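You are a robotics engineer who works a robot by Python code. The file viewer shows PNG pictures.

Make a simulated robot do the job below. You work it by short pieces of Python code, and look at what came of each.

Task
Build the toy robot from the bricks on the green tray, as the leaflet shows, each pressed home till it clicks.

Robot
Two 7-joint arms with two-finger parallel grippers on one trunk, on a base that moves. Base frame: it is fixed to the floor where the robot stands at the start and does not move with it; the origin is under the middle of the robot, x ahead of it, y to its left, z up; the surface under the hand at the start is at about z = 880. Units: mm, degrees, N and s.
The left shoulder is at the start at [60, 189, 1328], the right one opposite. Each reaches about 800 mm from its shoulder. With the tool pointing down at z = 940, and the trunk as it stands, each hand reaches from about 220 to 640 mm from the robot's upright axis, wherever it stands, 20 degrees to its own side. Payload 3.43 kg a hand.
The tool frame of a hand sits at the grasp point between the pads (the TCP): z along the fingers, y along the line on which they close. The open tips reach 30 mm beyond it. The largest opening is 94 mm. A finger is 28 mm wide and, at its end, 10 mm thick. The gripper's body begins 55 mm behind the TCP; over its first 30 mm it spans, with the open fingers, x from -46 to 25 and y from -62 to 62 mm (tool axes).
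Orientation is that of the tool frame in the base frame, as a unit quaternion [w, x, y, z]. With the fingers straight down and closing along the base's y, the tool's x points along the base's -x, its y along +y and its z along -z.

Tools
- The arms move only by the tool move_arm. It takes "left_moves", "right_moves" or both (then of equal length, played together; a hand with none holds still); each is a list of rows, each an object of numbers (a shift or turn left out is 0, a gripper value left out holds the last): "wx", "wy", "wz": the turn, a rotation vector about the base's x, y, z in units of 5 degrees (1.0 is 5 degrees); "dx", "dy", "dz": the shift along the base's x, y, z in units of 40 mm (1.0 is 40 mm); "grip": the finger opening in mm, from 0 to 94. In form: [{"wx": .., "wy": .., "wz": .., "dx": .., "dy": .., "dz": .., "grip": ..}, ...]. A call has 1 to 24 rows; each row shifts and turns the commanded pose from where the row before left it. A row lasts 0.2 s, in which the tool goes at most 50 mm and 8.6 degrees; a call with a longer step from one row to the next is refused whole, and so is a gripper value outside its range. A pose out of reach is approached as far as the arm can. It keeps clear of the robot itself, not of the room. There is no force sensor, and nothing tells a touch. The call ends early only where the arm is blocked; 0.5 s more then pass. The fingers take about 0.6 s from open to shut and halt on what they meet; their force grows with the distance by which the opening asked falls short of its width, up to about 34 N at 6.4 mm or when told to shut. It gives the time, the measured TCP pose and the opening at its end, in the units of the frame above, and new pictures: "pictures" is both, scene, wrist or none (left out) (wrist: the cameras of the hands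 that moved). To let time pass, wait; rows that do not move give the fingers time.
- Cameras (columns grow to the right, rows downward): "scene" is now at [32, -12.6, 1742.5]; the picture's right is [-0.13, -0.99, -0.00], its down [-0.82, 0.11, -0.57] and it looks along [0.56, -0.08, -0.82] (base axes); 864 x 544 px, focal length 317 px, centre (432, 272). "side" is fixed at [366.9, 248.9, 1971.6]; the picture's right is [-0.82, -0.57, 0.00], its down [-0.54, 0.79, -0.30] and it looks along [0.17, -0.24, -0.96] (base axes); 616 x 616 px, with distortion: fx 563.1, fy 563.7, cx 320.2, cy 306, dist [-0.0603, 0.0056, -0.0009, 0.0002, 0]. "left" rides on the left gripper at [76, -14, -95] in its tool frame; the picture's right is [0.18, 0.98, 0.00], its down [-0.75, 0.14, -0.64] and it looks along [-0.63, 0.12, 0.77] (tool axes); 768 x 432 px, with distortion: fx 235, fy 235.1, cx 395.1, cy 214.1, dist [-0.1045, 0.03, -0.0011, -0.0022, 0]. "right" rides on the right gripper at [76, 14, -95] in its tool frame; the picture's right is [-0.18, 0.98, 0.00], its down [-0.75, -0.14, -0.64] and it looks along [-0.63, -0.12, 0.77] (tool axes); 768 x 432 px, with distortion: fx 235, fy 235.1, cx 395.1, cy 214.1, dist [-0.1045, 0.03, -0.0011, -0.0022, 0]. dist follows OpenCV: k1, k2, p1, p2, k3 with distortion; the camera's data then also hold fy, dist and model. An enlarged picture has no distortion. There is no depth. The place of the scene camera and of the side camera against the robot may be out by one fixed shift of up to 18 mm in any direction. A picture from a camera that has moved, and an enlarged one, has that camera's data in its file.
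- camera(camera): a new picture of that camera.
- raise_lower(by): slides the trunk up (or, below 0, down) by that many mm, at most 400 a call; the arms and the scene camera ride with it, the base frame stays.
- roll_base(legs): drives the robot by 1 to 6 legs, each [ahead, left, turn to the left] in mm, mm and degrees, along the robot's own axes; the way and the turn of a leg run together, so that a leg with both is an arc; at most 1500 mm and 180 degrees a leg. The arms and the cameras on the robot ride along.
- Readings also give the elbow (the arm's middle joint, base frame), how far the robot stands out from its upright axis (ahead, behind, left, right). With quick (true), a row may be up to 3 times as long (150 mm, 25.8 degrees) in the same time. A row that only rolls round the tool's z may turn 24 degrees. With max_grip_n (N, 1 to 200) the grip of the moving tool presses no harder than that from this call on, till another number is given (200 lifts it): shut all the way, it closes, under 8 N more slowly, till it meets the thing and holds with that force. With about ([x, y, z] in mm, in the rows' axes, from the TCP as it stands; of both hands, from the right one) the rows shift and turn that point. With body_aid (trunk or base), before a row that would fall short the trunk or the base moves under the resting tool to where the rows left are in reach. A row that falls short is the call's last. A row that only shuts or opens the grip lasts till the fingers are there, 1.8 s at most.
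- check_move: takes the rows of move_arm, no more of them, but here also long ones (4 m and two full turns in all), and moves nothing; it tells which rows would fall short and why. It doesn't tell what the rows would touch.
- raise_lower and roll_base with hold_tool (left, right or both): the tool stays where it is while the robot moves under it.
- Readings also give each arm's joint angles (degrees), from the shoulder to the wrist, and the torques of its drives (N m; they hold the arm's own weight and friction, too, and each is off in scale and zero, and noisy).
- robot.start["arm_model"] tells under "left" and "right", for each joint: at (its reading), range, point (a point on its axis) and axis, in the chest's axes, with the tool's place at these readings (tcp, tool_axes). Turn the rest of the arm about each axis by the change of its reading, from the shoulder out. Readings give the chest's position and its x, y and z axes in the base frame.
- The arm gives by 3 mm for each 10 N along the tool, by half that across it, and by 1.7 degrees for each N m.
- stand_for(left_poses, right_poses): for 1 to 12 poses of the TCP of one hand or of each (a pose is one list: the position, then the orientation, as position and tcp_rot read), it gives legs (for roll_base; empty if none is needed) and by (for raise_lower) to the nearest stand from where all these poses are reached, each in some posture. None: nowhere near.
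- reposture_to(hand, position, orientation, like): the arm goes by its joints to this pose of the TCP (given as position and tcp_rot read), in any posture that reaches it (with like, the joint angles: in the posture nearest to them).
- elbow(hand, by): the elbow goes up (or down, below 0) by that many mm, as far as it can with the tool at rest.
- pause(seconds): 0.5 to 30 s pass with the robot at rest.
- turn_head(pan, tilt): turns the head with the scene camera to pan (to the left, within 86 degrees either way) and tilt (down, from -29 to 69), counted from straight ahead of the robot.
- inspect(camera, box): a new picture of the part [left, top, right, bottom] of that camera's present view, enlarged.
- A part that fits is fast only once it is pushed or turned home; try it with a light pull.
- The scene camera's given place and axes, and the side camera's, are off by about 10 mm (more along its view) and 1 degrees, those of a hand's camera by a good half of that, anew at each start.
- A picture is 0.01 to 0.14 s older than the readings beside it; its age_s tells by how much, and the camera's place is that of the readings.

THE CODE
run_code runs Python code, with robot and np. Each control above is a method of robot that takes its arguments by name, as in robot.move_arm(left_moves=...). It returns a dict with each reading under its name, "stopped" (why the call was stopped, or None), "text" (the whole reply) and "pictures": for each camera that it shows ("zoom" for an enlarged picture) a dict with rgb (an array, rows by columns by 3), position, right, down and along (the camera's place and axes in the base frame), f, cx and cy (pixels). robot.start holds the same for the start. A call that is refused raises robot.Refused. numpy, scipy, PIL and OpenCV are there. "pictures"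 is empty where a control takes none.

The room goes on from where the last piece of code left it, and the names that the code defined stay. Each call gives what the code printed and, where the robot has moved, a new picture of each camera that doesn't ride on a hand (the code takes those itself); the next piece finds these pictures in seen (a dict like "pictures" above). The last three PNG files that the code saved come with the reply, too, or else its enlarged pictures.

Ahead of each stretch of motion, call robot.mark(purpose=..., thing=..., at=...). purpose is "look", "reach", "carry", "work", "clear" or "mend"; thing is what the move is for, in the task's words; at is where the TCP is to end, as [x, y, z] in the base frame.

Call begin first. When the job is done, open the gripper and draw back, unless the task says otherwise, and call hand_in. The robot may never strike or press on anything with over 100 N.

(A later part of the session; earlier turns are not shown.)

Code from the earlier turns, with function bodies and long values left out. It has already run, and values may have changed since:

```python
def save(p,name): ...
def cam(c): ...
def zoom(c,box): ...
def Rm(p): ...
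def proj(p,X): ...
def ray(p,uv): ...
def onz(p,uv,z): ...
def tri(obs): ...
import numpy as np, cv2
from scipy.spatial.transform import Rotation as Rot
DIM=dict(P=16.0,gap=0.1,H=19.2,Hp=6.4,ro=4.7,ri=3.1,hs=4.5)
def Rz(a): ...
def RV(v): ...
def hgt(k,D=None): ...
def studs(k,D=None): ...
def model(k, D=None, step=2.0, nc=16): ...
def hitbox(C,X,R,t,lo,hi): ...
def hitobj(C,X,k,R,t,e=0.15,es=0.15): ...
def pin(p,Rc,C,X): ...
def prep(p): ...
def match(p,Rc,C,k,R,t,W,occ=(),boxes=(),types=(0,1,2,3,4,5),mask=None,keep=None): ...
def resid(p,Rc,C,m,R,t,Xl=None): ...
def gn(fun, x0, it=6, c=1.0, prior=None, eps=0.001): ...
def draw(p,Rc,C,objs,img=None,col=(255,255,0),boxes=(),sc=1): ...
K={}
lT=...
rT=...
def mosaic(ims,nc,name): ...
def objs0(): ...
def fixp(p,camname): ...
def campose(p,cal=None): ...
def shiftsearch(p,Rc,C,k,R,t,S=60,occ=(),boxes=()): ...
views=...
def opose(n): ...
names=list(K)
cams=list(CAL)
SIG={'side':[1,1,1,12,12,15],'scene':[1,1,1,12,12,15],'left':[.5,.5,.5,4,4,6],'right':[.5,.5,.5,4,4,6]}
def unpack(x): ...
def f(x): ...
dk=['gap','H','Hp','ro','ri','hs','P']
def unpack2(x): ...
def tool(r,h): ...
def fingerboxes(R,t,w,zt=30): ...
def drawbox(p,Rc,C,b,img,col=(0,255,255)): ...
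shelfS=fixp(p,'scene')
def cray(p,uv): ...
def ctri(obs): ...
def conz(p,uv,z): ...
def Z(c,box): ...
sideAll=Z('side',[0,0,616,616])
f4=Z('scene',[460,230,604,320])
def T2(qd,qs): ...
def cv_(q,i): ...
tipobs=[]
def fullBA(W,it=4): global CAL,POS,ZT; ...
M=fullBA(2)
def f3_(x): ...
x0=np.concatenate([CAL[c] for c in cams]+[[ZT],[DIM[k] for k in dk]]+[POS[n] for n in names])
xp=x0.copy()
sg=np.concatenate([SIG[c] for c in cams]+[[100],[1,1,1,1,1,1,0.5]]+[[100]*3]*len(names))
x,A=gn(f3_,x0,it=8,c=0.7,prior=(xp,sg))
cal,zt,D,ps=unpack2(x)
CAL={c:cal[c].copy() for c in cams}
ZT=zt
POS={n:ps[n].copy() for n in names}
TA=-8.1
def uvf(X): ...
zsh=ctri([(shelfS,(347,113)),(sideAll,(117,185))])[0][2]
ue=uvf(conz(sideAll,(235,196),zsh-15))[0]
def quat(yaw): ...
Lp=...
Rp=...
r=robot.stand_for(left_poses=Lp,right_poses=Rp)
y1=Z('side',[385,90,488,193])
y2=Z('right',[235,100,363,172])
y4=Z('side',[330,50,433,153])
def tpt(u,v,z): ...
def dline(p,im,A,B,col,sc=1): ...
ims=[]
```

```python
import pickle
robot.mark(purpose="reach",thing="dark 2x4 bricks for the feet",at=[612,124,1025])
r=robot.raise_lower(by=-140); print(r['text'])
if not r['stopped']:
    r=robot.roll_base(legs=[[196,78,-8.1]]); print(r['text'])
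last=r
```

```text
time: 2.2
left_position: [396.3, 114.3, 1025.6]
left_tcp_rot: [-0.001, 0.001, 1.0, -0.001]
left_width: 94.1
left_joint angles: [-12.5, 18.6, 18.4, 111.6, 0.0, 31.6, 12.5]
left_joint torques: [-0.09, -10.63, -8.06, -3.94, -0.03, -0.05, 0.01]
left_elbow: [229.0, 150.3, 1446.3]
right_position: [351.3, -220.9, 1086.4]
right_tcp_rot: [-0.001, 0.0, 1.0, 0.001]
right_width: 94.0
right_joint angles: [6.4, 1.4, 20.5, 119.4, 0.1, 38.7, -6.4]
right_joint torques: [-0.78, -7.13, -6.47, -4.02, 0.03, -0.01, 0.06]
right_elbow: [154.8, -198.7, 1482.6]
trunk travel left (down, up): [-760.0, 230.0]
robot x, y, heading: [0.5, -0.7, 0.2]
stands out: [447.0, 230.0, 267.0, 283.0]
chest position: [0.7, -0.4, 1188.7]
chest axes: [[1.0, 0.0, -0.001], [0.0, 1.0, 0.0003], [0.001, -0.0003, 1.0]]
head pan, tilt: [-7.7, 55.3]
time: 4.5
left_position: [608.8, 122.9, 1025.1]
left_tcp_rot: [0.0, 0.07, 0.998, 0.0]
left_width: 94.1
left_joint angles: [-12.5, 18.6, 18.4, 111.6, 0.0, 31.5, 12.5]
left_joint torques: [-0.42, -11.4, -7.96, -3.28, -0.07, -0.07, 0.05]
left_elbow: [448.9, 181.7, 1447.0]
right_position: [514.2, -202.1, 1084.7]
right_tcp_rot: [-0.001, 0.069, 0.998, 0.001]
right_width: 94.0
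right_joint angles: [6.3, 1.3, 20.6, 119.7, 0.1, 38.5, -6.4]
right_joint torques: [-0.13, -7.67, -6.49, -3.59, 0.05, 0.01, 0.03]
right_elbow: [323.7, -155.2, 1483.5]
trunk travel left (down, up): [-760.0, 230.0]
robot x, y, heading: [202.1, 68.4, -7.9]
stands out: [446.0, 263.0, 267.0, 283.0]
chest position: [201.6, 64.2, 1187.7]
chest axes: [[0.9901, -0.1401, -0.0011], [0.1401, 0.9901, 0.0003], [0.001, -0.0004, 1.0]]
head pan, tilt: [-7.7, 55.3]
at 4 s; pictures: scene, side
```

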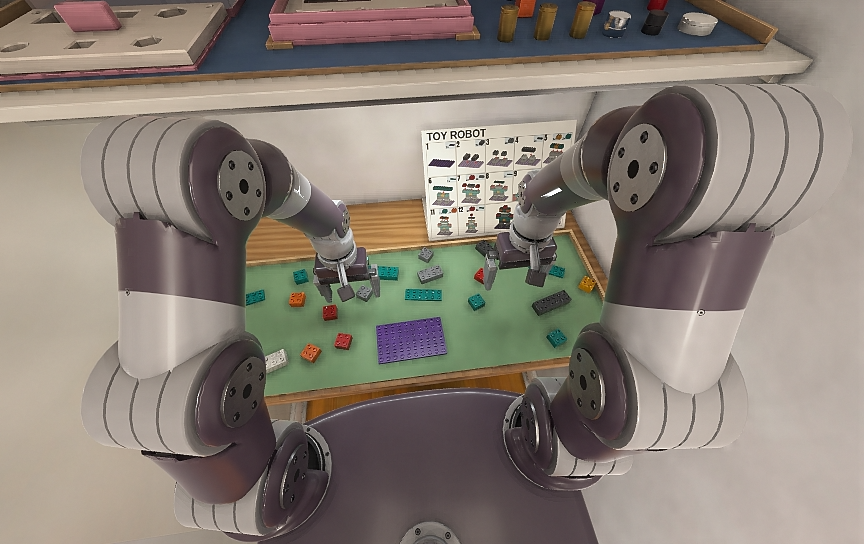

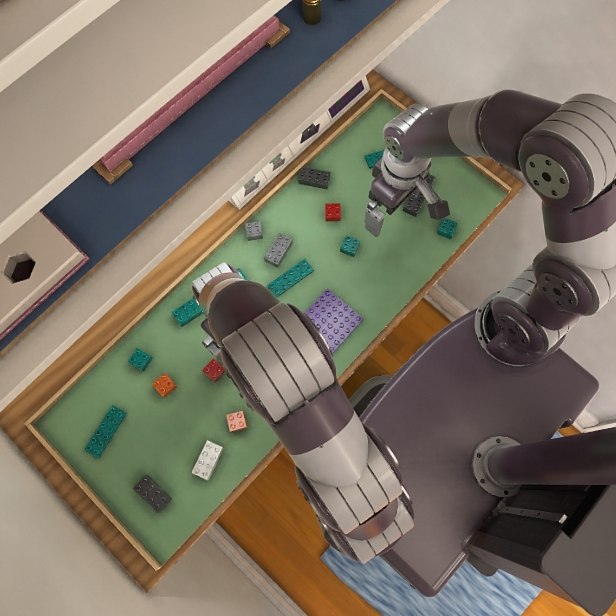

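```python
lib3=r'''
def read():
    return robot.camera(camera='left')
def handboxes(R,t,w):
    b=[(R,t,(-47,-66,-140),(26,66,-54))]
    for s in(1,-1):
        for (y0,y1,z0,z1,xx) in((-0.5,11.5,8,30.7,14.8),(-1.0,19,-56,10,15.5)):
            ys=sorted((s*(w/2+y0),s*(w/2+y1))); b.append((R,t,(-xx,ys[0],z0),(xx,ys[1],z1)))
    return b
def corners(o):
    k,R,t=o; a=k[0]*8;b=k[1]*8
    return np.array([[x,y,z] for x in(-a,a) for y in(-b,b) for z in(0,hgt(k)+4.5)])@R.T+t
class Shot:
    def __init__(s,c):
        s.c=c; s.rd=robot.camera(camera=c); s.full=fixp(s.rd['pictures'][c],c); s.e=np.zeros(6); s.views=[]; s.hand=c in('left','right')
        s.full['e']=s.e
        if s.hand:
            s.Rt0,s.tt0=tool(s.rd,c); s.w=s.rd[c+'_width']
    def pose(s,e=None):
        q=dict(cam=s.c,R0=s.full['R0'],position=s.full['position'],e=s.e if e is None else e); return campose(q)
    def tool(s,e=None):
        Rc,C=s.pose(e); Rx,tx=HE[s.c]   # camera in tool: rows axes, position
        R=Rc.T@Rx; return R,C-R@tx
    def boxes(s):
        b=handboxes(*s.tool(),s.w) if s.hand else []
        for h in('left','right'):
            if h!=s.c:
                R,t=tool(s.rd,h); w=s.rd[h+'_width']
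                b+=[(R,t,(-50,-70,-135),(30,70,-50)),(R,t,(-18,-w/2-20,-60),(18,w/2+20,33)),(R,t,(-45,-45,-250),(45,45,-120)),(R,t,(20,-45,-140),(110,45,-80))]
        return b
    def px(s,X):
        Rc,C=s.pose(); q=dict(s.full); q.update(position=C,right=Rc[0],down=Rc[1],along=Rc[2]); return proj(q,X)
    def add(s,X,mg=6):
        u=s.px(X); H,W=s.full['rgb'].shape[:2]; lo=u.min(0)-mg; hi=u.max(0)+mg
        c=(lo+hi)/2; hw=np.maximum((hi-lo)/2,[W/12,H/12]); lo=np.clip(c-hw,0,[W-20,H-20]); hi=np.clip(c+hw,20,[W,H])
        p=Z(s.c,[*lo,*hi]); p['e']=s.e; p['R0']=s.full['R0']; p['position']=s.full['position']; s.views.append(p); return p
    def seen(s,o,occ=()):
        Rc,C=s.pose(); k,R,t=o; X=np.c_[studs(k),np.full(k[0]*k[1],hgt(k)+4.3)]@R.T+t
        c=(X-C)@Rc.T; v=(c[:,2]>30)&(np.abs(c[:,0])<1.5*c[:,2])&(np.abs(c[:,1])<0.88*c[:,2])
        for b in s.boxes(): v&=~hitbox(C,X,*b)
        for q in occ: v&=~hitobj(C,X,*q)
        return v.mean()
    def fit(s,objs,occ=(),coarse=3.0,Ws=(0.9,0.5,0.35),sig=(.25,.25,.25,1.5,1.5,1.5),verbose=False,wt=None):
        # fit camera pose against static objs
        allo=list(objs)+list(occ)
        if coarse:
            Rc,C=s.pose(); ob=[]; bx=s.boxes()
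            for p in s.views:
                H,W=p['rgb'].shape[:2]
                for o in objs:
                    Xc=o[2]+[0,0,hgt(o[0])]; d=(Xc-C)@Rc[2]; u=pin(p,Rc,C,Xc)
                    if d>30 and 0<u[0]<W and 0<u[1]<H and s.seen(o,[q for q in allo if q is not o])>0.2:
                        sh,v=shiftsearch(p,Rc,C,*o,S=int(np.clip(coarse*p['f']/d,4,45)),occ=[q for q in allo if q is not o],boxes=bx); ob.append((p,Xc,u+sh,v,p['f']/d))
            if ob:
                def fc(e):
                    Rc,C=s.pose(e); return np.concatenate([(pin(p,Rc,C,X)-u)/sc for p,X,u,v,sc in ob]),np.repeat([(o[3]/0.3)**2*10 for o in ob],2)
                s.e[:]=gn(fc,s.e,it=12,c=0.7,prior=(np.zeros(6),sig))[0]
        for Wm in Ws:
            Rc,C=s.pose(); bx=s.boxes(); M=[]
            for p in s.views:
                for i,o in enumerate(objs):
                    d=(o[2]-C)@Rc[2]
                    if d<30: continue
                    sc=p['f']/d
                    m=match(p,Rc,C,*o,max(2,Wm*sc),occ=[q for q in allo if q is not o and np.linalg.norm(q[2]-o[2])<200],boxes=bx)
                    if m and len(m['w'])>8: M.append((p,o,m,sc,1 if wt is None else wt[i]))
            def fe(e):
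                Rc,C=s.pose(e)
                return np.concatenate([resid(p,Rc,C,m,o[1],o[2]) for p,o,m,sc,w in M]),np.concatenate([m['w']*0.05*w for p,o,m,sc,w in M])
            x,A=gn(fe,s.e,it=5,c=0.9,prior=(np.zeros(6),sig)); s.e[:]=x
        s.M=M; s.A=A; r=fe(s.e)[0]; s.q=(len(r),round(float(np.median(np.abs(r))),2))
        return s
    def fitobj(s,o,occ=(),coarse=2.5,Ws=(0.9,0.5,0.35),sig=(2,2,2,.3,.3,3),axes=None,views=None):
        # sig: translation (along axes), rotation deg (about axes)
        k,R0,t0=o; Rc,C=s.pose(); bx=s.boxes(); Ax=np.eye(3) if axes is None else axes; views=views or s.views
        pv=t0+R0@np.array([0,0,hgt(k)/2])
        def P(x):
            dR=RV(Ax@x[3:]); return dR@R0,pv+dR@(t0-pv)+Ax@x[:3]
        x=np.zeros(6); d=(pv-C)@Rc[2]
        if coarse:
            best=None
            for p in views:
                u=pin(p,Rc,C,pv); H,W=p['rgb'].shape[:2]
                if 0<u[0]<W and 0<u[1]<H:
                    sh,v=shiftsearch(p,Rc,C,k,R0,t0,S=int(np.clip(coarse*p['f']/d,4,50)),occ=occ,boxes=bx)
                    if best is None or v>best[0]: best=(v,p,u+sh)
            if best:
                v,p,u=best
                x=gn(lambda x:((pin(p,Rc,C,pv+Ax@x[:3])-u),np.ones(2)),x,it=5,c=100,prior=(np.zeros(6),sig))[0]
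        for Wm in Ws:
            M=[]
            for p in views:
                m=match(p,Rc,C,k,*P(x),max(2,Wm*p['f']/d),occ=occ,boxes=bx)
                if m and len(m['w'])>8: M.append((p,m))
            def fo(x):
                R,t=P(x); return np.concatenate([resid(p,Rc,C,m,R,t) for p,m in M]),np.concatenate([m['w']*0.1 for p,m in M])
            x,A=gn(fo,x,it=6,c=0.9,prior=(np.zeros(6),sig))
        r=fo(x)[0]; s.qo=(len(r),round(float(np.median(np.abs(r))),2)); s.sdo=np.sqrt(np.diag(np.linalg.inv(A))); s.Mo=M
        return (k,*P(x)),x
    def img(s,objs,i=0,sc=1): return draw(s.views[i],*s.pose(),objs,boxes=s.boxes(),sc=sc)
def yawof(R): return float(np.degrees(np.arctan2(R[1,0],R[0,0])))
RD=np.diag([-1.,1,-1])
def tyaw(R): return yawof(R@RD)
def tilt(R): return np.degrees(Rot.from_matrix(R@RD@Rz(-tyaw(R))).as_rotvec())[:2]
def wrap(a,m=360): return (a+m/2)%m-m/2
'''
open('lib3.py','w').write(lib3); exec(lib3)
HE={}
def setHE():
    for h,p in (('left',lT[0]),('right',rT[0])):
        R_,t_=tool(robot.start,h); Rc,C=campose(p); HE[h]=(Rc@R_,R_.T@(C-t_))
setHE(); print(HE)
loose=[n for n in names if n!='base']
def autoviews(s,ns,maxn=4,rad=70):
    C=s.pose()[1]
    ns=sorted([n for n in ns if s.seen(opose(n))>0.45],key=lambda n:np.linalg.norm(opose(n)[2]-C)); done=set()
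    for n in ns:
        if n in done or len(s.views)>=maxn: continue
        g=[m for m in ns if m not in done and np.linalg.norm(POS[m][:2]-POS[n][:2])<rad]; done|=set(g)
        s.add(np.concatenate([corners(opose(m)) for m in g]))
    return list(done)
shots=[]
for h in('left','right'):
    s=Shot(h); ns=autoviews(s,names,6,100); s.fit([opose(n) for n in ns],coarse=5); shots.append(s)
    R_,t_=s.tool(); print(h,ns,s.q,s.e,t_,s.tt0,tyaw(R_),tyaw(s.Rt0),tilt(R_),tilt(s.Rt0))
    mosaic([s.img(objs0(),i) for i in range(len(s.views))],2,h+'.png')
```

```text
{'left': (array([[ 0.19,  0.98, -0.  ],
       [-0.75,  0.14, -0.64],
       [-0.63,  0.12,  0.76]]), array([ 79.17, -13.52, -82.12])), 'right': (array([[-0.18,  0.98,  0.01],
       [-0.76, -0.14, -0.63],
       [-0.62, -0.12,  0.78]]), array([ 74.59,  10.22, -87.55]))}
Traceback (most recent call last):
  File "code23", line 125, in <module>
    s=Shot(h); ns=autoviews(s,names,6,100); s.fit([opose(n) for n in ns],coarse=5); shots.append(s)
  File "code12", line 3, in tool
    q=r[h+'_tcp_rot']; return Rot.from_quat([q[1],q[2],q[3],q[0]]).as_matrix(), np.array(r[h+'_position'],float)
      ~^^^^^^^^^^^^^^
KeyError: 'left_tcp_rot'
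at 4 s; pictures: none, as the robot has not moved
```

```python
lib3=lib3.replace("s.rd=robot.camera(camera=c); s.full=fixp(s.rd['pictures'][c],c)","s.rd=last; s.full=fixp(cam(c),c)")
open('lib3.py','w').write(lib3); exec(lib3)
shots=[]
for h in('left','right'):
    s=Shot(h); ns=autoviews(s,names,4,100); s.fit([opose(n) for n in ns],coarse=5); shots.append(s)
    R_,t_=s.tool(); print(h,ns,s.q,s.e,t_,s.tt0,tyaw(R_),tyaw(s.Rt0),tilt(R_),tilt(s.Rt0), s.Rt0.T@(s.full['position']-s.tt0))
    mosaic([s.img(objs0(),i) for i in range(len(s.views))],2,h+'.png')
```

```text
left ['gy4', 'tpM', 'gyL', 'wh', 'or2', 'te10', 'redL2', 'redL1'] (4079, 0.24) [-0.03  0.01 -0.04 -1.77 -0.87  0.71] [ 609.48  123.   1024.76] [ 608.8  122.9 1025.1] -8.165518478771267 -8.02434230993553 [-0.1   0.15] [0. 0.] [ 74.74 -14.27 -96.7 ]
right ['dk6', 'teR2', 'tpM', 'base', 'redR', 'teR1'] (4624, 0.2) [-0.1  -0.04  0.06  0.91 -0.12  0.35] [ 514.78 -202.49 1084.08] [ 514.2 -202.1 1084.7] -8.053428571414917 -7.909961856121981 [0.11 0.17] [0.12 0.11] [ 75.43  14.06 -96.01]
at 4 s; pictures: left.png, right.png
```

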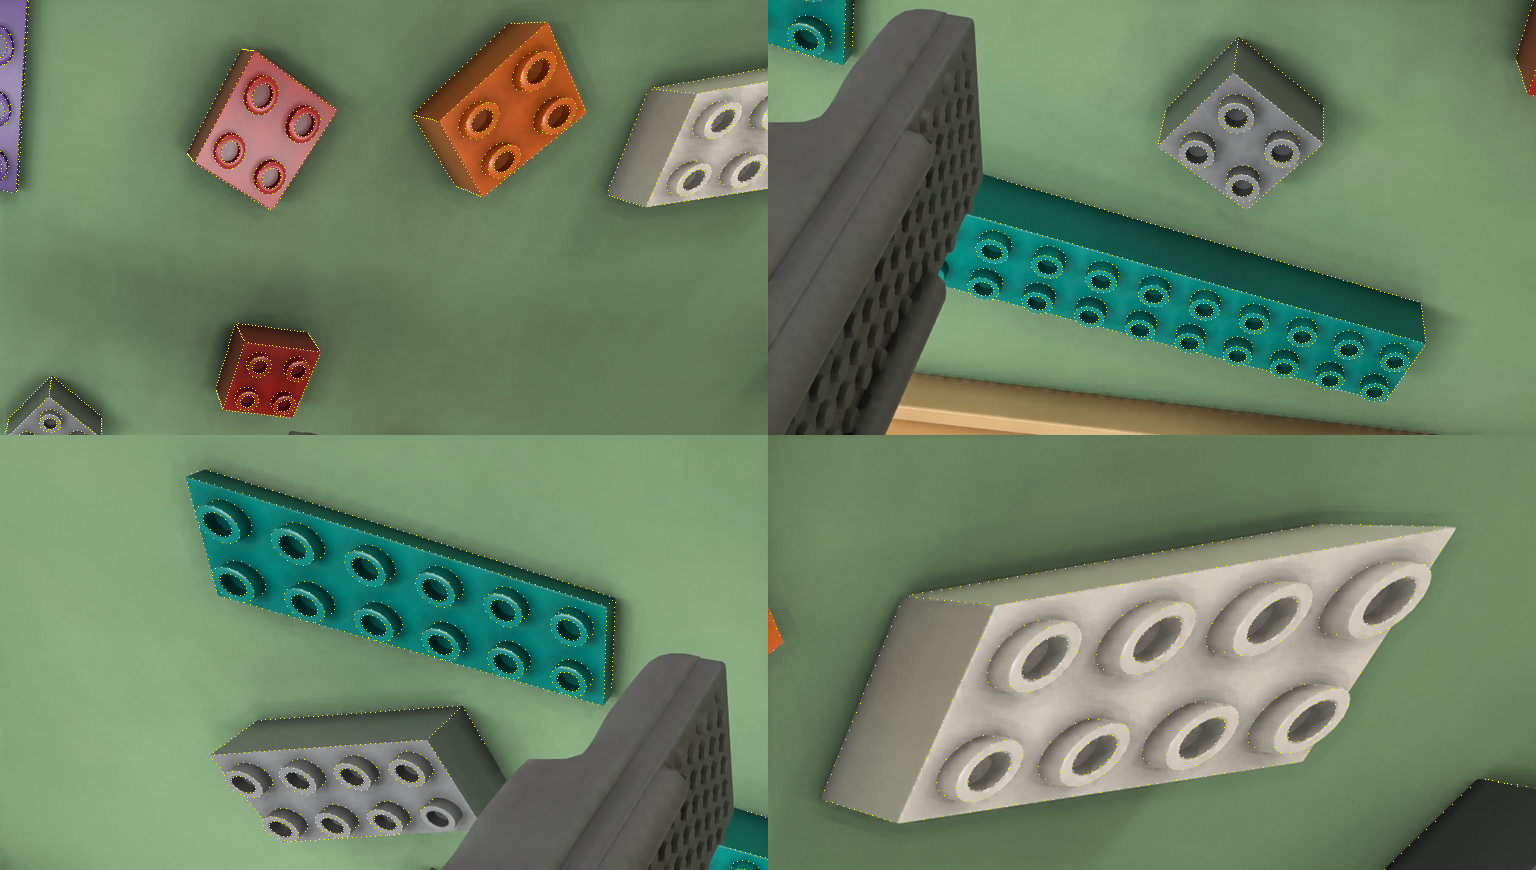

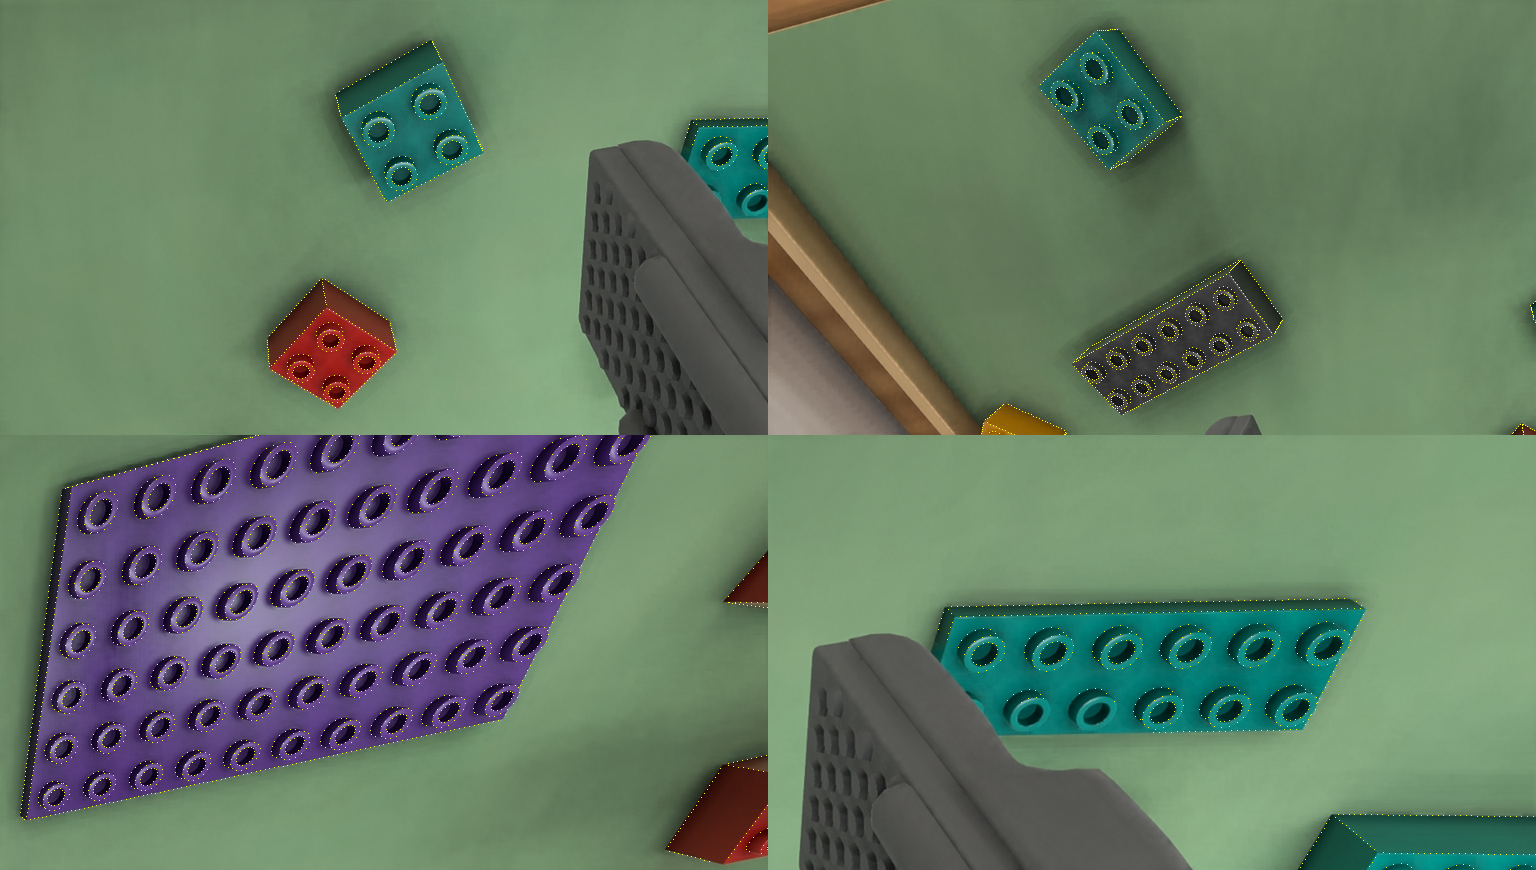

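```python
lib4=r'''
HB,HP=19.2,6.4
CMD={}; HELD={'left':None,'right':None}; GRIP={'left':94.,'right':94.}; PLACED={}; LOG=[]
def spose(u,v,z,yaw):
    b=POS['base']; R=Rz(b[2]+90); return Rz(b[2]+90+yaw), np.array([b[0],b[1],ZT])+R@np.array([u,v,z])
def struct():
    return [opose('base')]+[(K[n],*spose(*PLACED[n])) for n in PLACED]
def world(skip=()): return [opose(n) for n in loose if n not in skip]+struct()
def bez(P,s):
    P=[np.array(p,float) for p in P]; s=np.asarray(s)[:,None]
    while len(P)>1: P=[(1-s)*a+s*b for a,b in zip(P[:-1],P[1:])]
    return P[0]
def sstep(s,a,b):
    x=np.clip((s-a)/(b-a),0,1); return np.where(x<.2,x*x/.32,np.where(x>.8,1-(1-x)**2/.32,(x-.1)/.8))
def curve(h,ctrl,yaw,grip=None,yr=(0.1,0.95),gr=(0.2,0.7),tl=None):
    R0,t0=CMD[h]; s=np.linspace(0,1,400); P=bez([t0]+list(ctrl),s); y0=tyaw(R0); dy=yaw-y0
    Y=y0+dy*sstep(s,*yr); g=GRIP[h] if grip is None else grip; G=GRIP[h]+(g-GRIP[h])*sstep(s,*gr)
    t0_=tilt(R0); t1=t0_ if tl is None else np.array(tl,float); TL=t0_+(t1-t0_)*s[:,None]
    return dict(P=P,Y=Y,G=G,TL=TL)
def cost(c,v=47.): return np.r_[0,np.cumsum(np.maximum(np.maximum(np.linalg.norm(np.diff(c['P'],axis=0),axis=1)/v,np.abs(np.diff(c['Y']))/8.3),1e-6))]
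def prof(n):
    w=np.minimum(np.minimum((np.arange(n)+0.8)/2.4,(n-np.arange(n)-0.4)/2.8),1); return w
def nrows(c,v=47.):
    n=1
    while True:
        w=prof(n)
        if w.sum()>=cost(c,v)[-1]: return n
        n+=1
def sample(c,n,v=47.):
    cs=cost(c,v); w=prof(n); q=np.cumsum(w)/w.sum()*cs[-1]; I=lambda a:np.interp(q,cs,a)
    P=np.stack([I(c['P'][:,i]) for i in range(3)],1); TL=np.stack([I(c['TL'][:,i]) for i in range(2)],1)
    return [(RV([*tl,0])@Rz(y)@RD,p,float(g)) for p,y,g,tl in zip(P,I(c['Y']),I(c['G']),TL)]
def torows(h,poses):
    R0,t0=CMD[h]; rows=[]
    for R,t,g in poses:
        w=np.degrees(Rot.from_matrix(R@R0.T).as_rotvec())/5; d=(t-t0)/40
        rows.append(dict(wx=float(w[0]),wy=float(w[1]),wz=float(w[2]),dx=float(d[0]),dy=float(d[1]),dz=float(d[2]),grip=float(np.clip(g,0,94)))); R0,t0=R,t
    return rows
def play(P,**kw):
    global last
    a={h+'_moves':torows(h,P[h]) for h in P}; r=robot.move_arm(**a,**kw); last=r
    for h in P:
        CMD[h]=(P[h][-1][0],np.array(P[h][-1][1])); GRIP[h]=P[h][-1][2]
        print(h,'rows',len(P[h]),'cmd',CMD[h][1],'read',np.array(r[h+'_position']),'w',r[h+'_width'],'elb',uvf(r[h+'_elbow']).round(),r[h+'_elbow'][2],'t',r['time'])
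        LOG.append((h,CMD[h],r))
    if r['stopped']: print('STOPPED',r['text']); raise RuntimeError('stopped')
    return r
def boxpts(lo,hi,st=6):
    g=[np.linspace(a,b,max(2,int(np.ceil((b-a)/st))+1)) for a,b in zip(lo,hi)]; X=np.stack(np.meshgrid(*g),-1).reshape(-1,3)
    return X[((X==np.array(lo))|(X==np.array(hi))).any(1)]
def handpts(h,w,held=True):
    X=[boxpts((-46,-30,-130),(25,30,-55),15),boxpts((-25,-max(52,w/2+17),-110),(25,max(52,w/2+17),-55),15),boxpts((68,-32,-122),(108,32,-76),15),boxpts((-42,-42,-245),(42,42,-130),30)]
    for s in(1,-1):
        for y1,z0,z1 in((10,10,30),(17,-55,10)):
            ys=sorted((s*w/2,s*(w/2+y1))); X.append(boxpts((-14,ys[0],z0),(14,ys[1],z1),5))
    if held and HELD[h]:
        n,Rr,tr=HELD[h]; k=K[n]; X.append(boxpts((-k[0]*8,-k[1]*8,0),(k[0]*8,k[1]*8,hgt(k)),6)@Rr.T+tr)
    return np.concatenate(X)
def obst(h,skip=()):
    B=[(n,o[1],o[2],(-o[0][0]*8,-o[0][1]*8,0),(o[0][0]*8,o[0][1]*8,hgt(o[0])+4.4)) for n,o in [(n,opose(n)) for n in loose if n not in skip]+list(zip(['base']+list(PLACED),struct())) if n not in skip]
    T=Rz(TA);o=np.zeros(3)
    B+=[('rimR',T,o,(415,-418,880),(790,-410,ZT+13)),('rimF',T,o,(782,-418,880),(790,604,ZT+13)),('rimL',T,o,(415,594,880),(790,604,ZT+13)),('rimN',T,o,(415,-418,880),(425,604,ZT+13)),
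        ('wallR',T,o,(0,-600,0),(1000,-458,2000)),('wallL',T,o,(0,642,0),(1000,800,2000)),('shelf',T,o,(586,-500,1408),(1000,700,1500)),('leaflet',T,o,(816,-440,880),(900,50,1200))]
    return B
def bdist(X,b):
    q=(X-b[2])@b[1]; d=np.maximum(np.array(b[3])-q,q-np.array(b[4])); return np.linalg.norm(np.maximum(d,0),axis=1)+np.minimum(d.max(1),0)
def elbowclear(t,h):
    ch=np.array(last['chest position']); hd=last['robot x, y, heading'][2]; sh=ch+Rz(hd)@np.array([58.4,189 if h=='left' else -189,0]); wr=t+[0,0,205]
    d=wr-sh; r=np.hypot(d[0],d[1]); D=np.linalg.norm(d); out=1e9
    for L1 in(320,300):
        if D>L1+272: continue
        a=np.arctan2(d[2],r)+np.arccos((L1*L1+D*D-273**2)/(2*L1*D)); e=sh+np.r_[d[:2]/r*L1*np.cos(a),L1*np.sin(a)]
        for s,rad in((0,55),(.3,50),(.6,45),(1,42)):
            p=e+(wr-e)*s; out=min(out,np.hypot(max(586-uvf(p)[0],0),max(1408-p[2],0))-rad)
    return out
def clear(h,poses,skip=(),sub=3,show=True):
    B=obst(h,skip); res={}; R0,t0=CMD[h]; g0=GRIP[h]; el=1e9
    oh='left' if h=='right' else 'right'; Ro,to=CMD[oh]
    B+=[('other',Ro,to,(-46,-66,-245),(45,66,30)),('othercam',Ro,to,(40,-32,-125),(108,32,-76))]
    for i,(R,t,g) in enumerate(poses):
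        rv=Rot.from_matrix(R@R0.T).as_rotvec()
        for s in(np.arange(sub)+1)/sub:
            w=32 if HELD[h] else g0+(g-g0)*s; tt=t0+(t-t0)*s
            X=handpts(h,w)@(Rot.from_rotvec(rv*s).as_matrix()@R0).T+tt
            for b in B:
                if b[0] in K and np.linalg.norm(b[2]-tt)>260: continue
                d=bdist(X,b).min()
                if d<res.get(b[0],(1e9,))[0]: res[b[0]]=(round(float(d),1),i)
        el=min(el,elbowclear(t,h)); R0,t0,g0=R,t,g
    o=sorted(res.items(),key=lambda a:a[1][0])
    if show: print(h,len(poses),'rows; clearance',o[:5],'elbow',round(el))
    return o[0][1][0],el
def check(P):
    r=robot.check_move(**{h+'_moves':torows(h,P[h]) for h in P}); print('check:',r['text'][:300]); return r
'''
open('lib4.py','w').write(lib4); exec(lib4)
for s in shots: CMD[s.c]=s.tool()
ZH=ZT+30+36   # TCP height of the halt above a brick
def near(a,ref,m): return ref+wrap(a-ref,m)
PSI={'dk4L':near(POS['dk4L'][2],0,180),'dk4R':near(POS['dk4R'][2],0,180)}
tL=np.array([*POS['dk4L'][:2],ZH]); tR=np.array([*POS['dk4R'][:2],ZH])
cL=curve('left',[tL+[0,-20,45],tL],PSI['dk4L'],48,tl=(0,0)); cR=curve('right',[tR+[-20,0,40],tR],PSI['dk4R'],46,tl=(0,0))
n=max(nrows(cL),nrows(cR)); P={'left':sample(cL,n),'right':sample(cR,n)}
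for h in P: clear(h,P[h])
check(P);
```

```text
left 10 rows; clearance [('dk4L', (15.2, 9)), ('wh', (40.3, 8)), ('rimL', (45.2, 9)), ('or2', (63.7, 5)), ('wallL', (68.6, 9))] elbow 64
right 10 rows; clearance [('leaflet', (10.3, 9)), ('dk4R', (14.7, 9)), ('rimF', (23.5, 9)), ('redR', (36.0, 8)), ('shelf', (80.7, 0))] elbow 25
check: every row is in reach
at 4 s; pictures: scene, side
```

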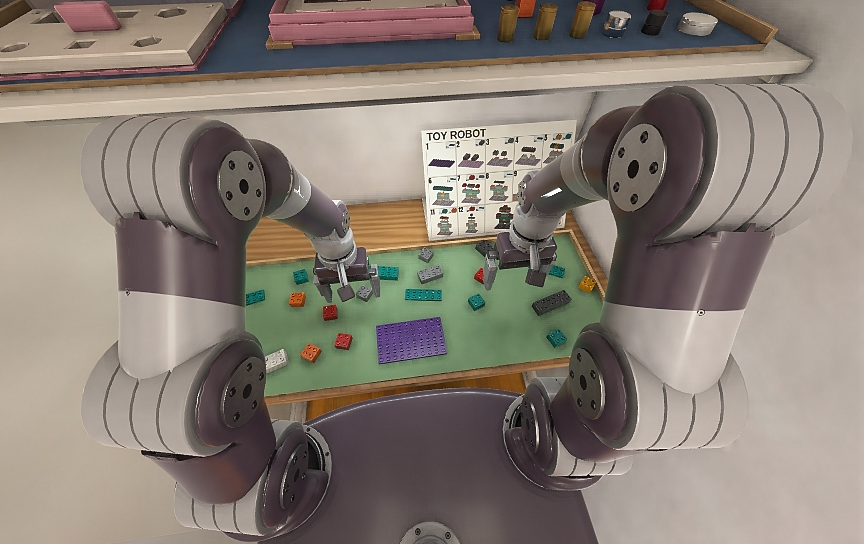

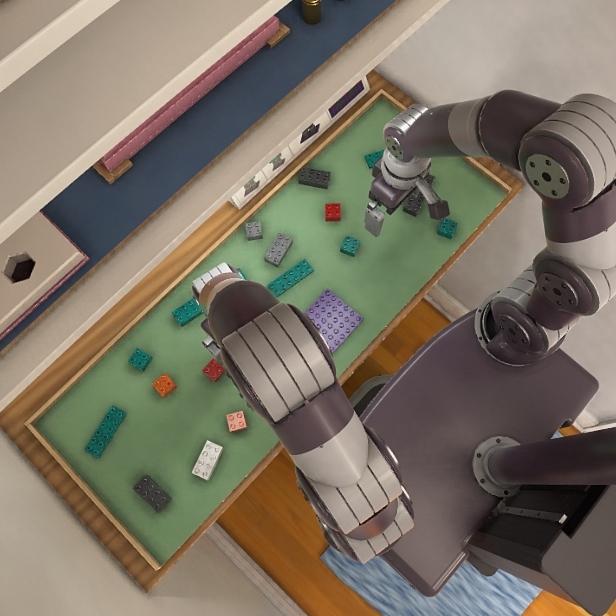

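```python
cR=curve('right',[CMD['right'][1]+[50,-10,-75],tR+[-25,0,25],tR],PSI['dk4R'],46,tl=(0,0))
n=max(nrows(cL),nrows(cR)); P={'left':sample(cL,n),'right':sample(cR,n)}
for h in P: clear(h,P[h])
robot.mark(purpose="reach",thing="dark 2x4 bricks for the feet",at=[float(v) for v in tL])
play(P); print(last['text'])
def look(h,first=None,maxn=3):
    s=Shot(h); ns=[]
    if first: s.add(corners(opose(first))); ns=[first]
    ns+=autoviews(s,[n for n in loose+['base'] if n!=first],maxn,100)
    s.fit([opose(n) for n in ns],occ=struct()[1:],coarse=4)
    R_,t_=s.tool(); Rc,tc=CMD[h]
    print(h,ns,s.q,'e',s.e,'\n  true-cmd',t_-tc,round(wrap(tyaw(R_)-tyaw(Rc)),2),'tilt',tilt(R_),'| true-read',t_-s.tt0,round(wrap(tyaw(R_)-tyaw(s.Rt0)),2),'tiltread',tilt(s.Rt0))
    shots.append(s); return s
sL=look('left','dk4L'); sR=look('right','dk4R')
mosaic([sL.full['rgb'],sL.img(objs0(),0),sR.full['rgb'],sR.img(objs0(),0)],2,'a.png')
```

```text
left 10 rows; clearance [('dk4L', (15.2, 9)), ('wh', (40.3, 8)), ('rimL', (45.2, 9)), ('or2', (63.7, 5)), ('wallL', (68.6, 9))] elbow 64
right 10 rows; clearance [('leaflet', (10.3, 9)), ('dk4R', (14.7, 9)), ('rimF', (23.5, 9)), ('redR', (30.8, 8)), ('teR2', (64.7, 5))] elbow 30
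left rows 10 cmd [589.69 441.94 952.79] read [589.5 441.4 955.8] w 48.0 elb [416. 427.] 1396.0 t 7.6
right rows 10 cmd [ 719.74 -252.24  952.79] read [ 718.  -251.9  955. ] w 46.2 elb [ 525. -125.] 1328.6 t 7.6
time: 7.6
left_position: [589.5, 441.4, 955.8]
left_tcp_rot: [0.002, 0.054, 0.999, 0.002]
left_width: 48.0
left_joint angles: [41.2, 28.7, 23.6, 105.1, -0.1, 22.2, -39.2]
left_joint torques: [-0.89, -13.07, -8.28, -2.71, -0.13, -0.04, 0.08]
left_elbow: [471.7, 363.8, 1396.0]
right_position: [718.0, -251.9, 955.0]
right_tcp_rot: [0.0, -0.198, 0.98, -0.002]
right_width: 46.2
right_joint angles: [6.0, 50.6, 13.8, 69.9, -0.1, 45.5, -36.9]
right_joint torques: [-0.26, -16.09, -9.26, -4.48, 0.0, 0.07, 0.04]
right_elbow: [502.6, -197.8, 1328.6]
left joints allow a turn about the tool's z of: [130.0, -210.0]
right joints allow a turn about the tool's z of: [210.0, -130.0]
trunk travel left (down, up): [-760.0, 230.0]
robot x, y, heading: [201.9, 68.4, -7.9]
stands out: [606.0, 263.0, 479.0, 294.0]
chest position: [202.0, 67.5, 1187.3]
chest axes: [[0.9901, -0.1401, -0.0019], [0.1401, 0.9901, -0.0006], [0.0019, 0.0003, 1.0]]
head pan, tilt: [-7.7, 55.3]
left ['dk4L', 'wh', 'tpL'] (1352, 0.35) e [-0.06 -0.07  0.16 -1.88  0.38  2.36] 
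  true-cmd [-0.11 -0.02  0.68] -0.03 tilt [ 0.06 -0.18] | true-read [ 0.09  0.52 -2.33] 0.01 tiltread [ 0.22 -0.24]
right ['dk4R', 'gy4', 'gyR', 'redR'] (1091, 0.34) e [-0.03 -0.08  0.06  0.32 -1.3  -1.13] 
  true-cmd [-1.72  0.87  1.51] -0.05 tilt [-0.07 -0.01] | true-read [ 0.02  0.53 -0.7 ] -0.03 tiltread [-0.22 -0.05]
at 8 s; pictures: scene, side, a.png
```

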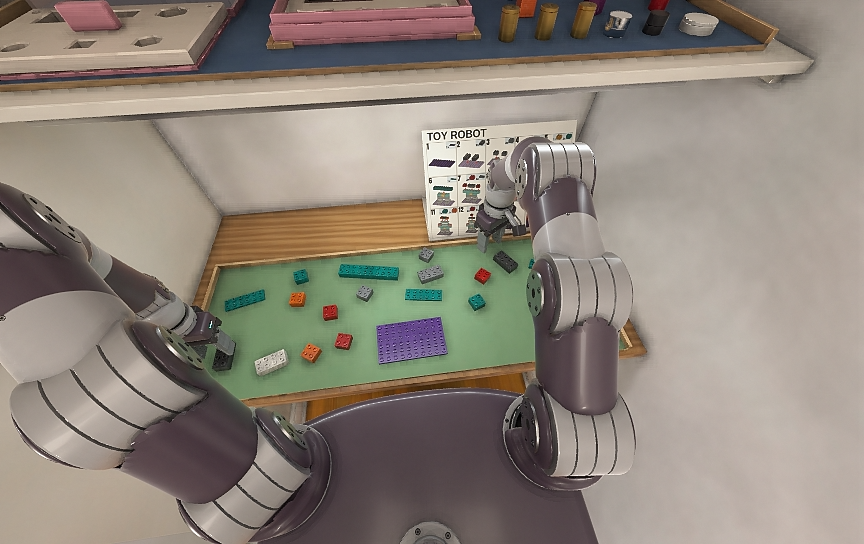

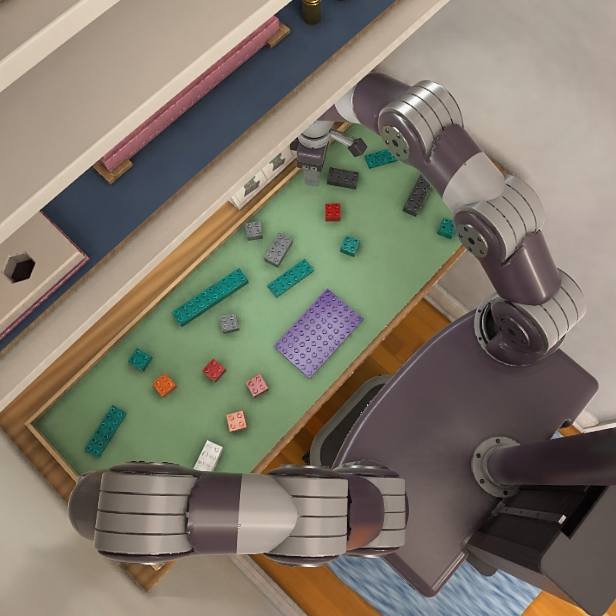

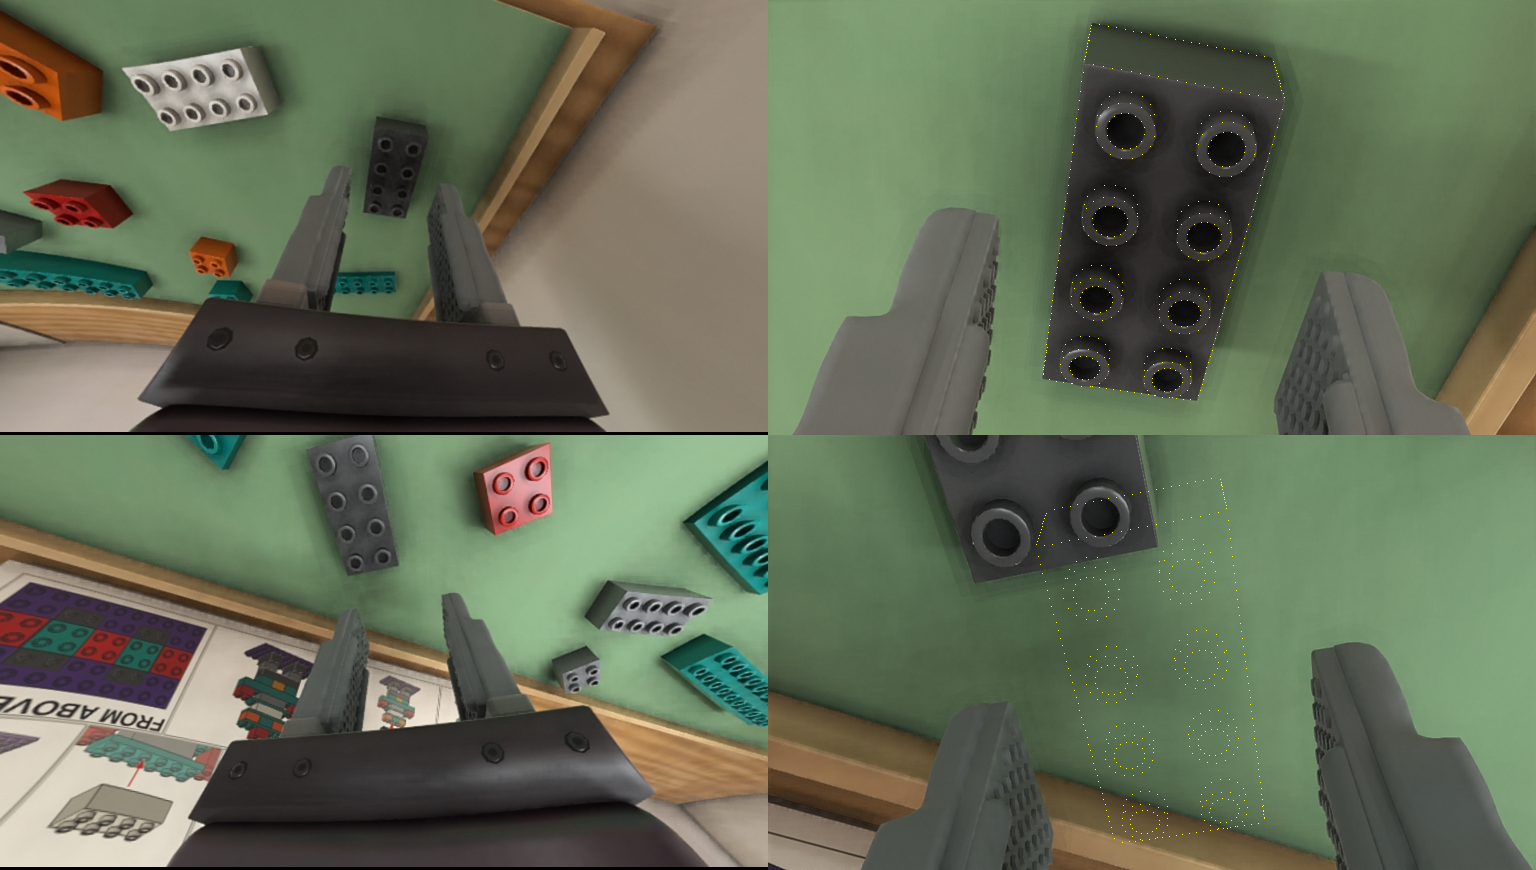

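```python
def refit(s,n,coarse=3,views=None):
    o,x=s.fitobj(opose(n),coarse=coarse,sig=(5,5,0.01,.01,.01,5),views=views)
    return np.array([*o[2][:2],POS[n][2]+wrap(yawof(o[1])-POS[n][2])])
sR=Shot('right')
for n in ('redR','gy4','gyR'): sR.add(corners(opose(n)))
sR.fit([opose(n) for n in ('redR','gy4','gyR','tpM','te10')],coarse=4); print(sR.q,sR.tool()[1]-CMD['right'][1])
Rc,C=sR.pose(); q=dict(sR.full); q.update(position=C,right=Rc[0],down=Rc[1],along=Rc[2])
Q=np.array([onz(q,np.array(u)-[0,435],ZT+22.8) for u in [(326,465),(358,455),(383,557),(355,563)]]); print(Q)
old=POS['dk4R'].copy(); d=Q[3]+Q[2]-Q[0]-Q[1]
POS['dk4R']=np.array([*Q.mean(0)[:2],near(np.degrees(np.arctan2(d[1],d[0])),old[2],180)])
sR.add(corners(opose('dk4R'))); POS['dk4R']=refit(sR,'dk4R'); print(old,POS['dk4R'],sR.qo)
sS=Shot('side')
for box in [[290,130,470,260],[160,210,370,390],[70,330,280,480]]:
    p=Z('side',box); p['e']=sS.e; sS.views.append(p)
mosaic([draw(p,*sS.pose(),objs0()) for p in sS.views]+[sR.img(objs0(),3)],2,'a.png')
```

```text
(1103, 0.37) [-1.67  0.82  1.5 ]
[[ 651.01 -303.07  909.59]
 [ 644.35 -289.01  909.59]
 [ 687.95 -269.44  909.59]
 [ 694.61 -284.37  909.59]]
[ 719.74 -252.24 -157.13] [ 669.5  -286.71 -156.23] (453, 0.44)
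at 8 s; pictures: a.png
```

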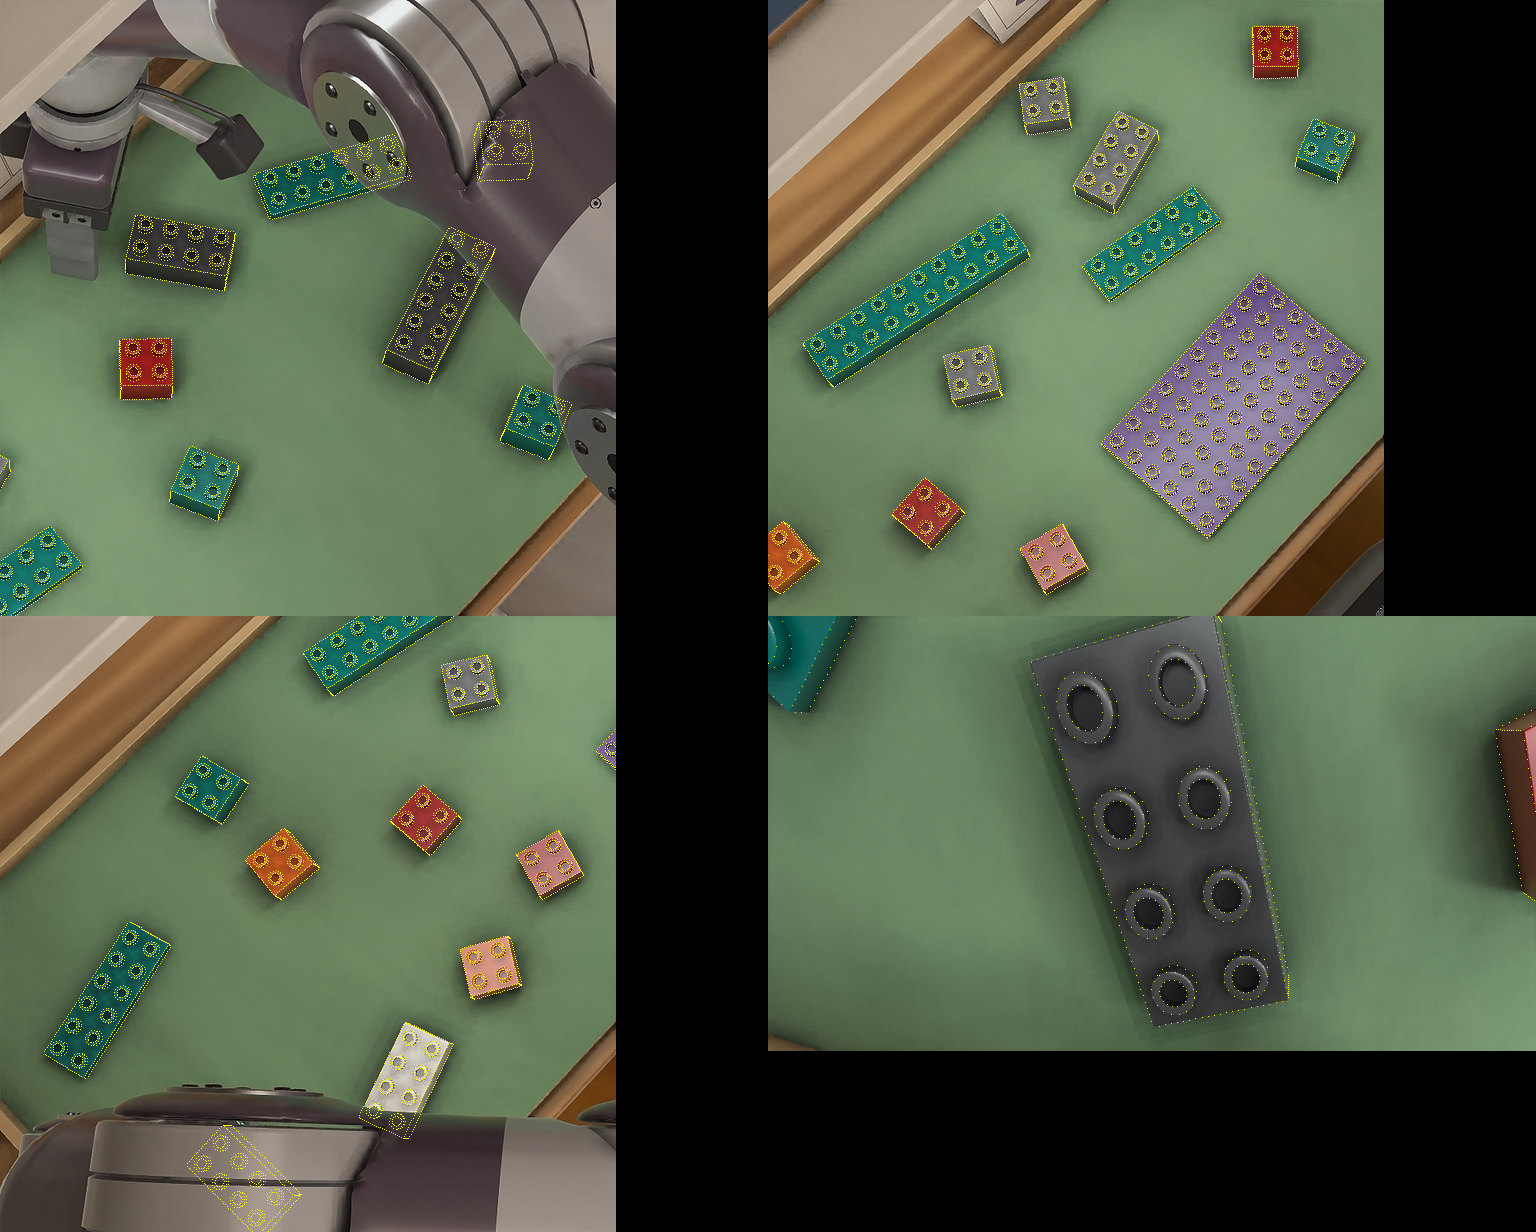

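```python
tv=[Z('left',[325,158,453,230]),Z('right',[338,150,466,222])]
mosaic([cv2.resize(p['rgb'],None,fx=2,fy=2,interpolation=cv2.INTER_CUBIC) for p in tv],1,'a.png')
for p,h in zip(tv,('left','right')):
    Rx,tx=HE[h]
    print([((pin(p,Rx,tx,np.array([sx*13.75,s*(last[h+'_width']/2+.8),30]))+.5)*2-.5+[0,870*(h=='right')]).round() for s in(-1,1) for sx in(1,-1)])
```

```text
[array([320., 127.]), array([283., 595.]), array([1373.,  302.]), array([1214.,  730.])]
[array([ 236., 1160.]), array([ 381., 1603.]), array([1241.,  994.]), array([1272., 1474.])]
at 8 s; pictures: a.png
```

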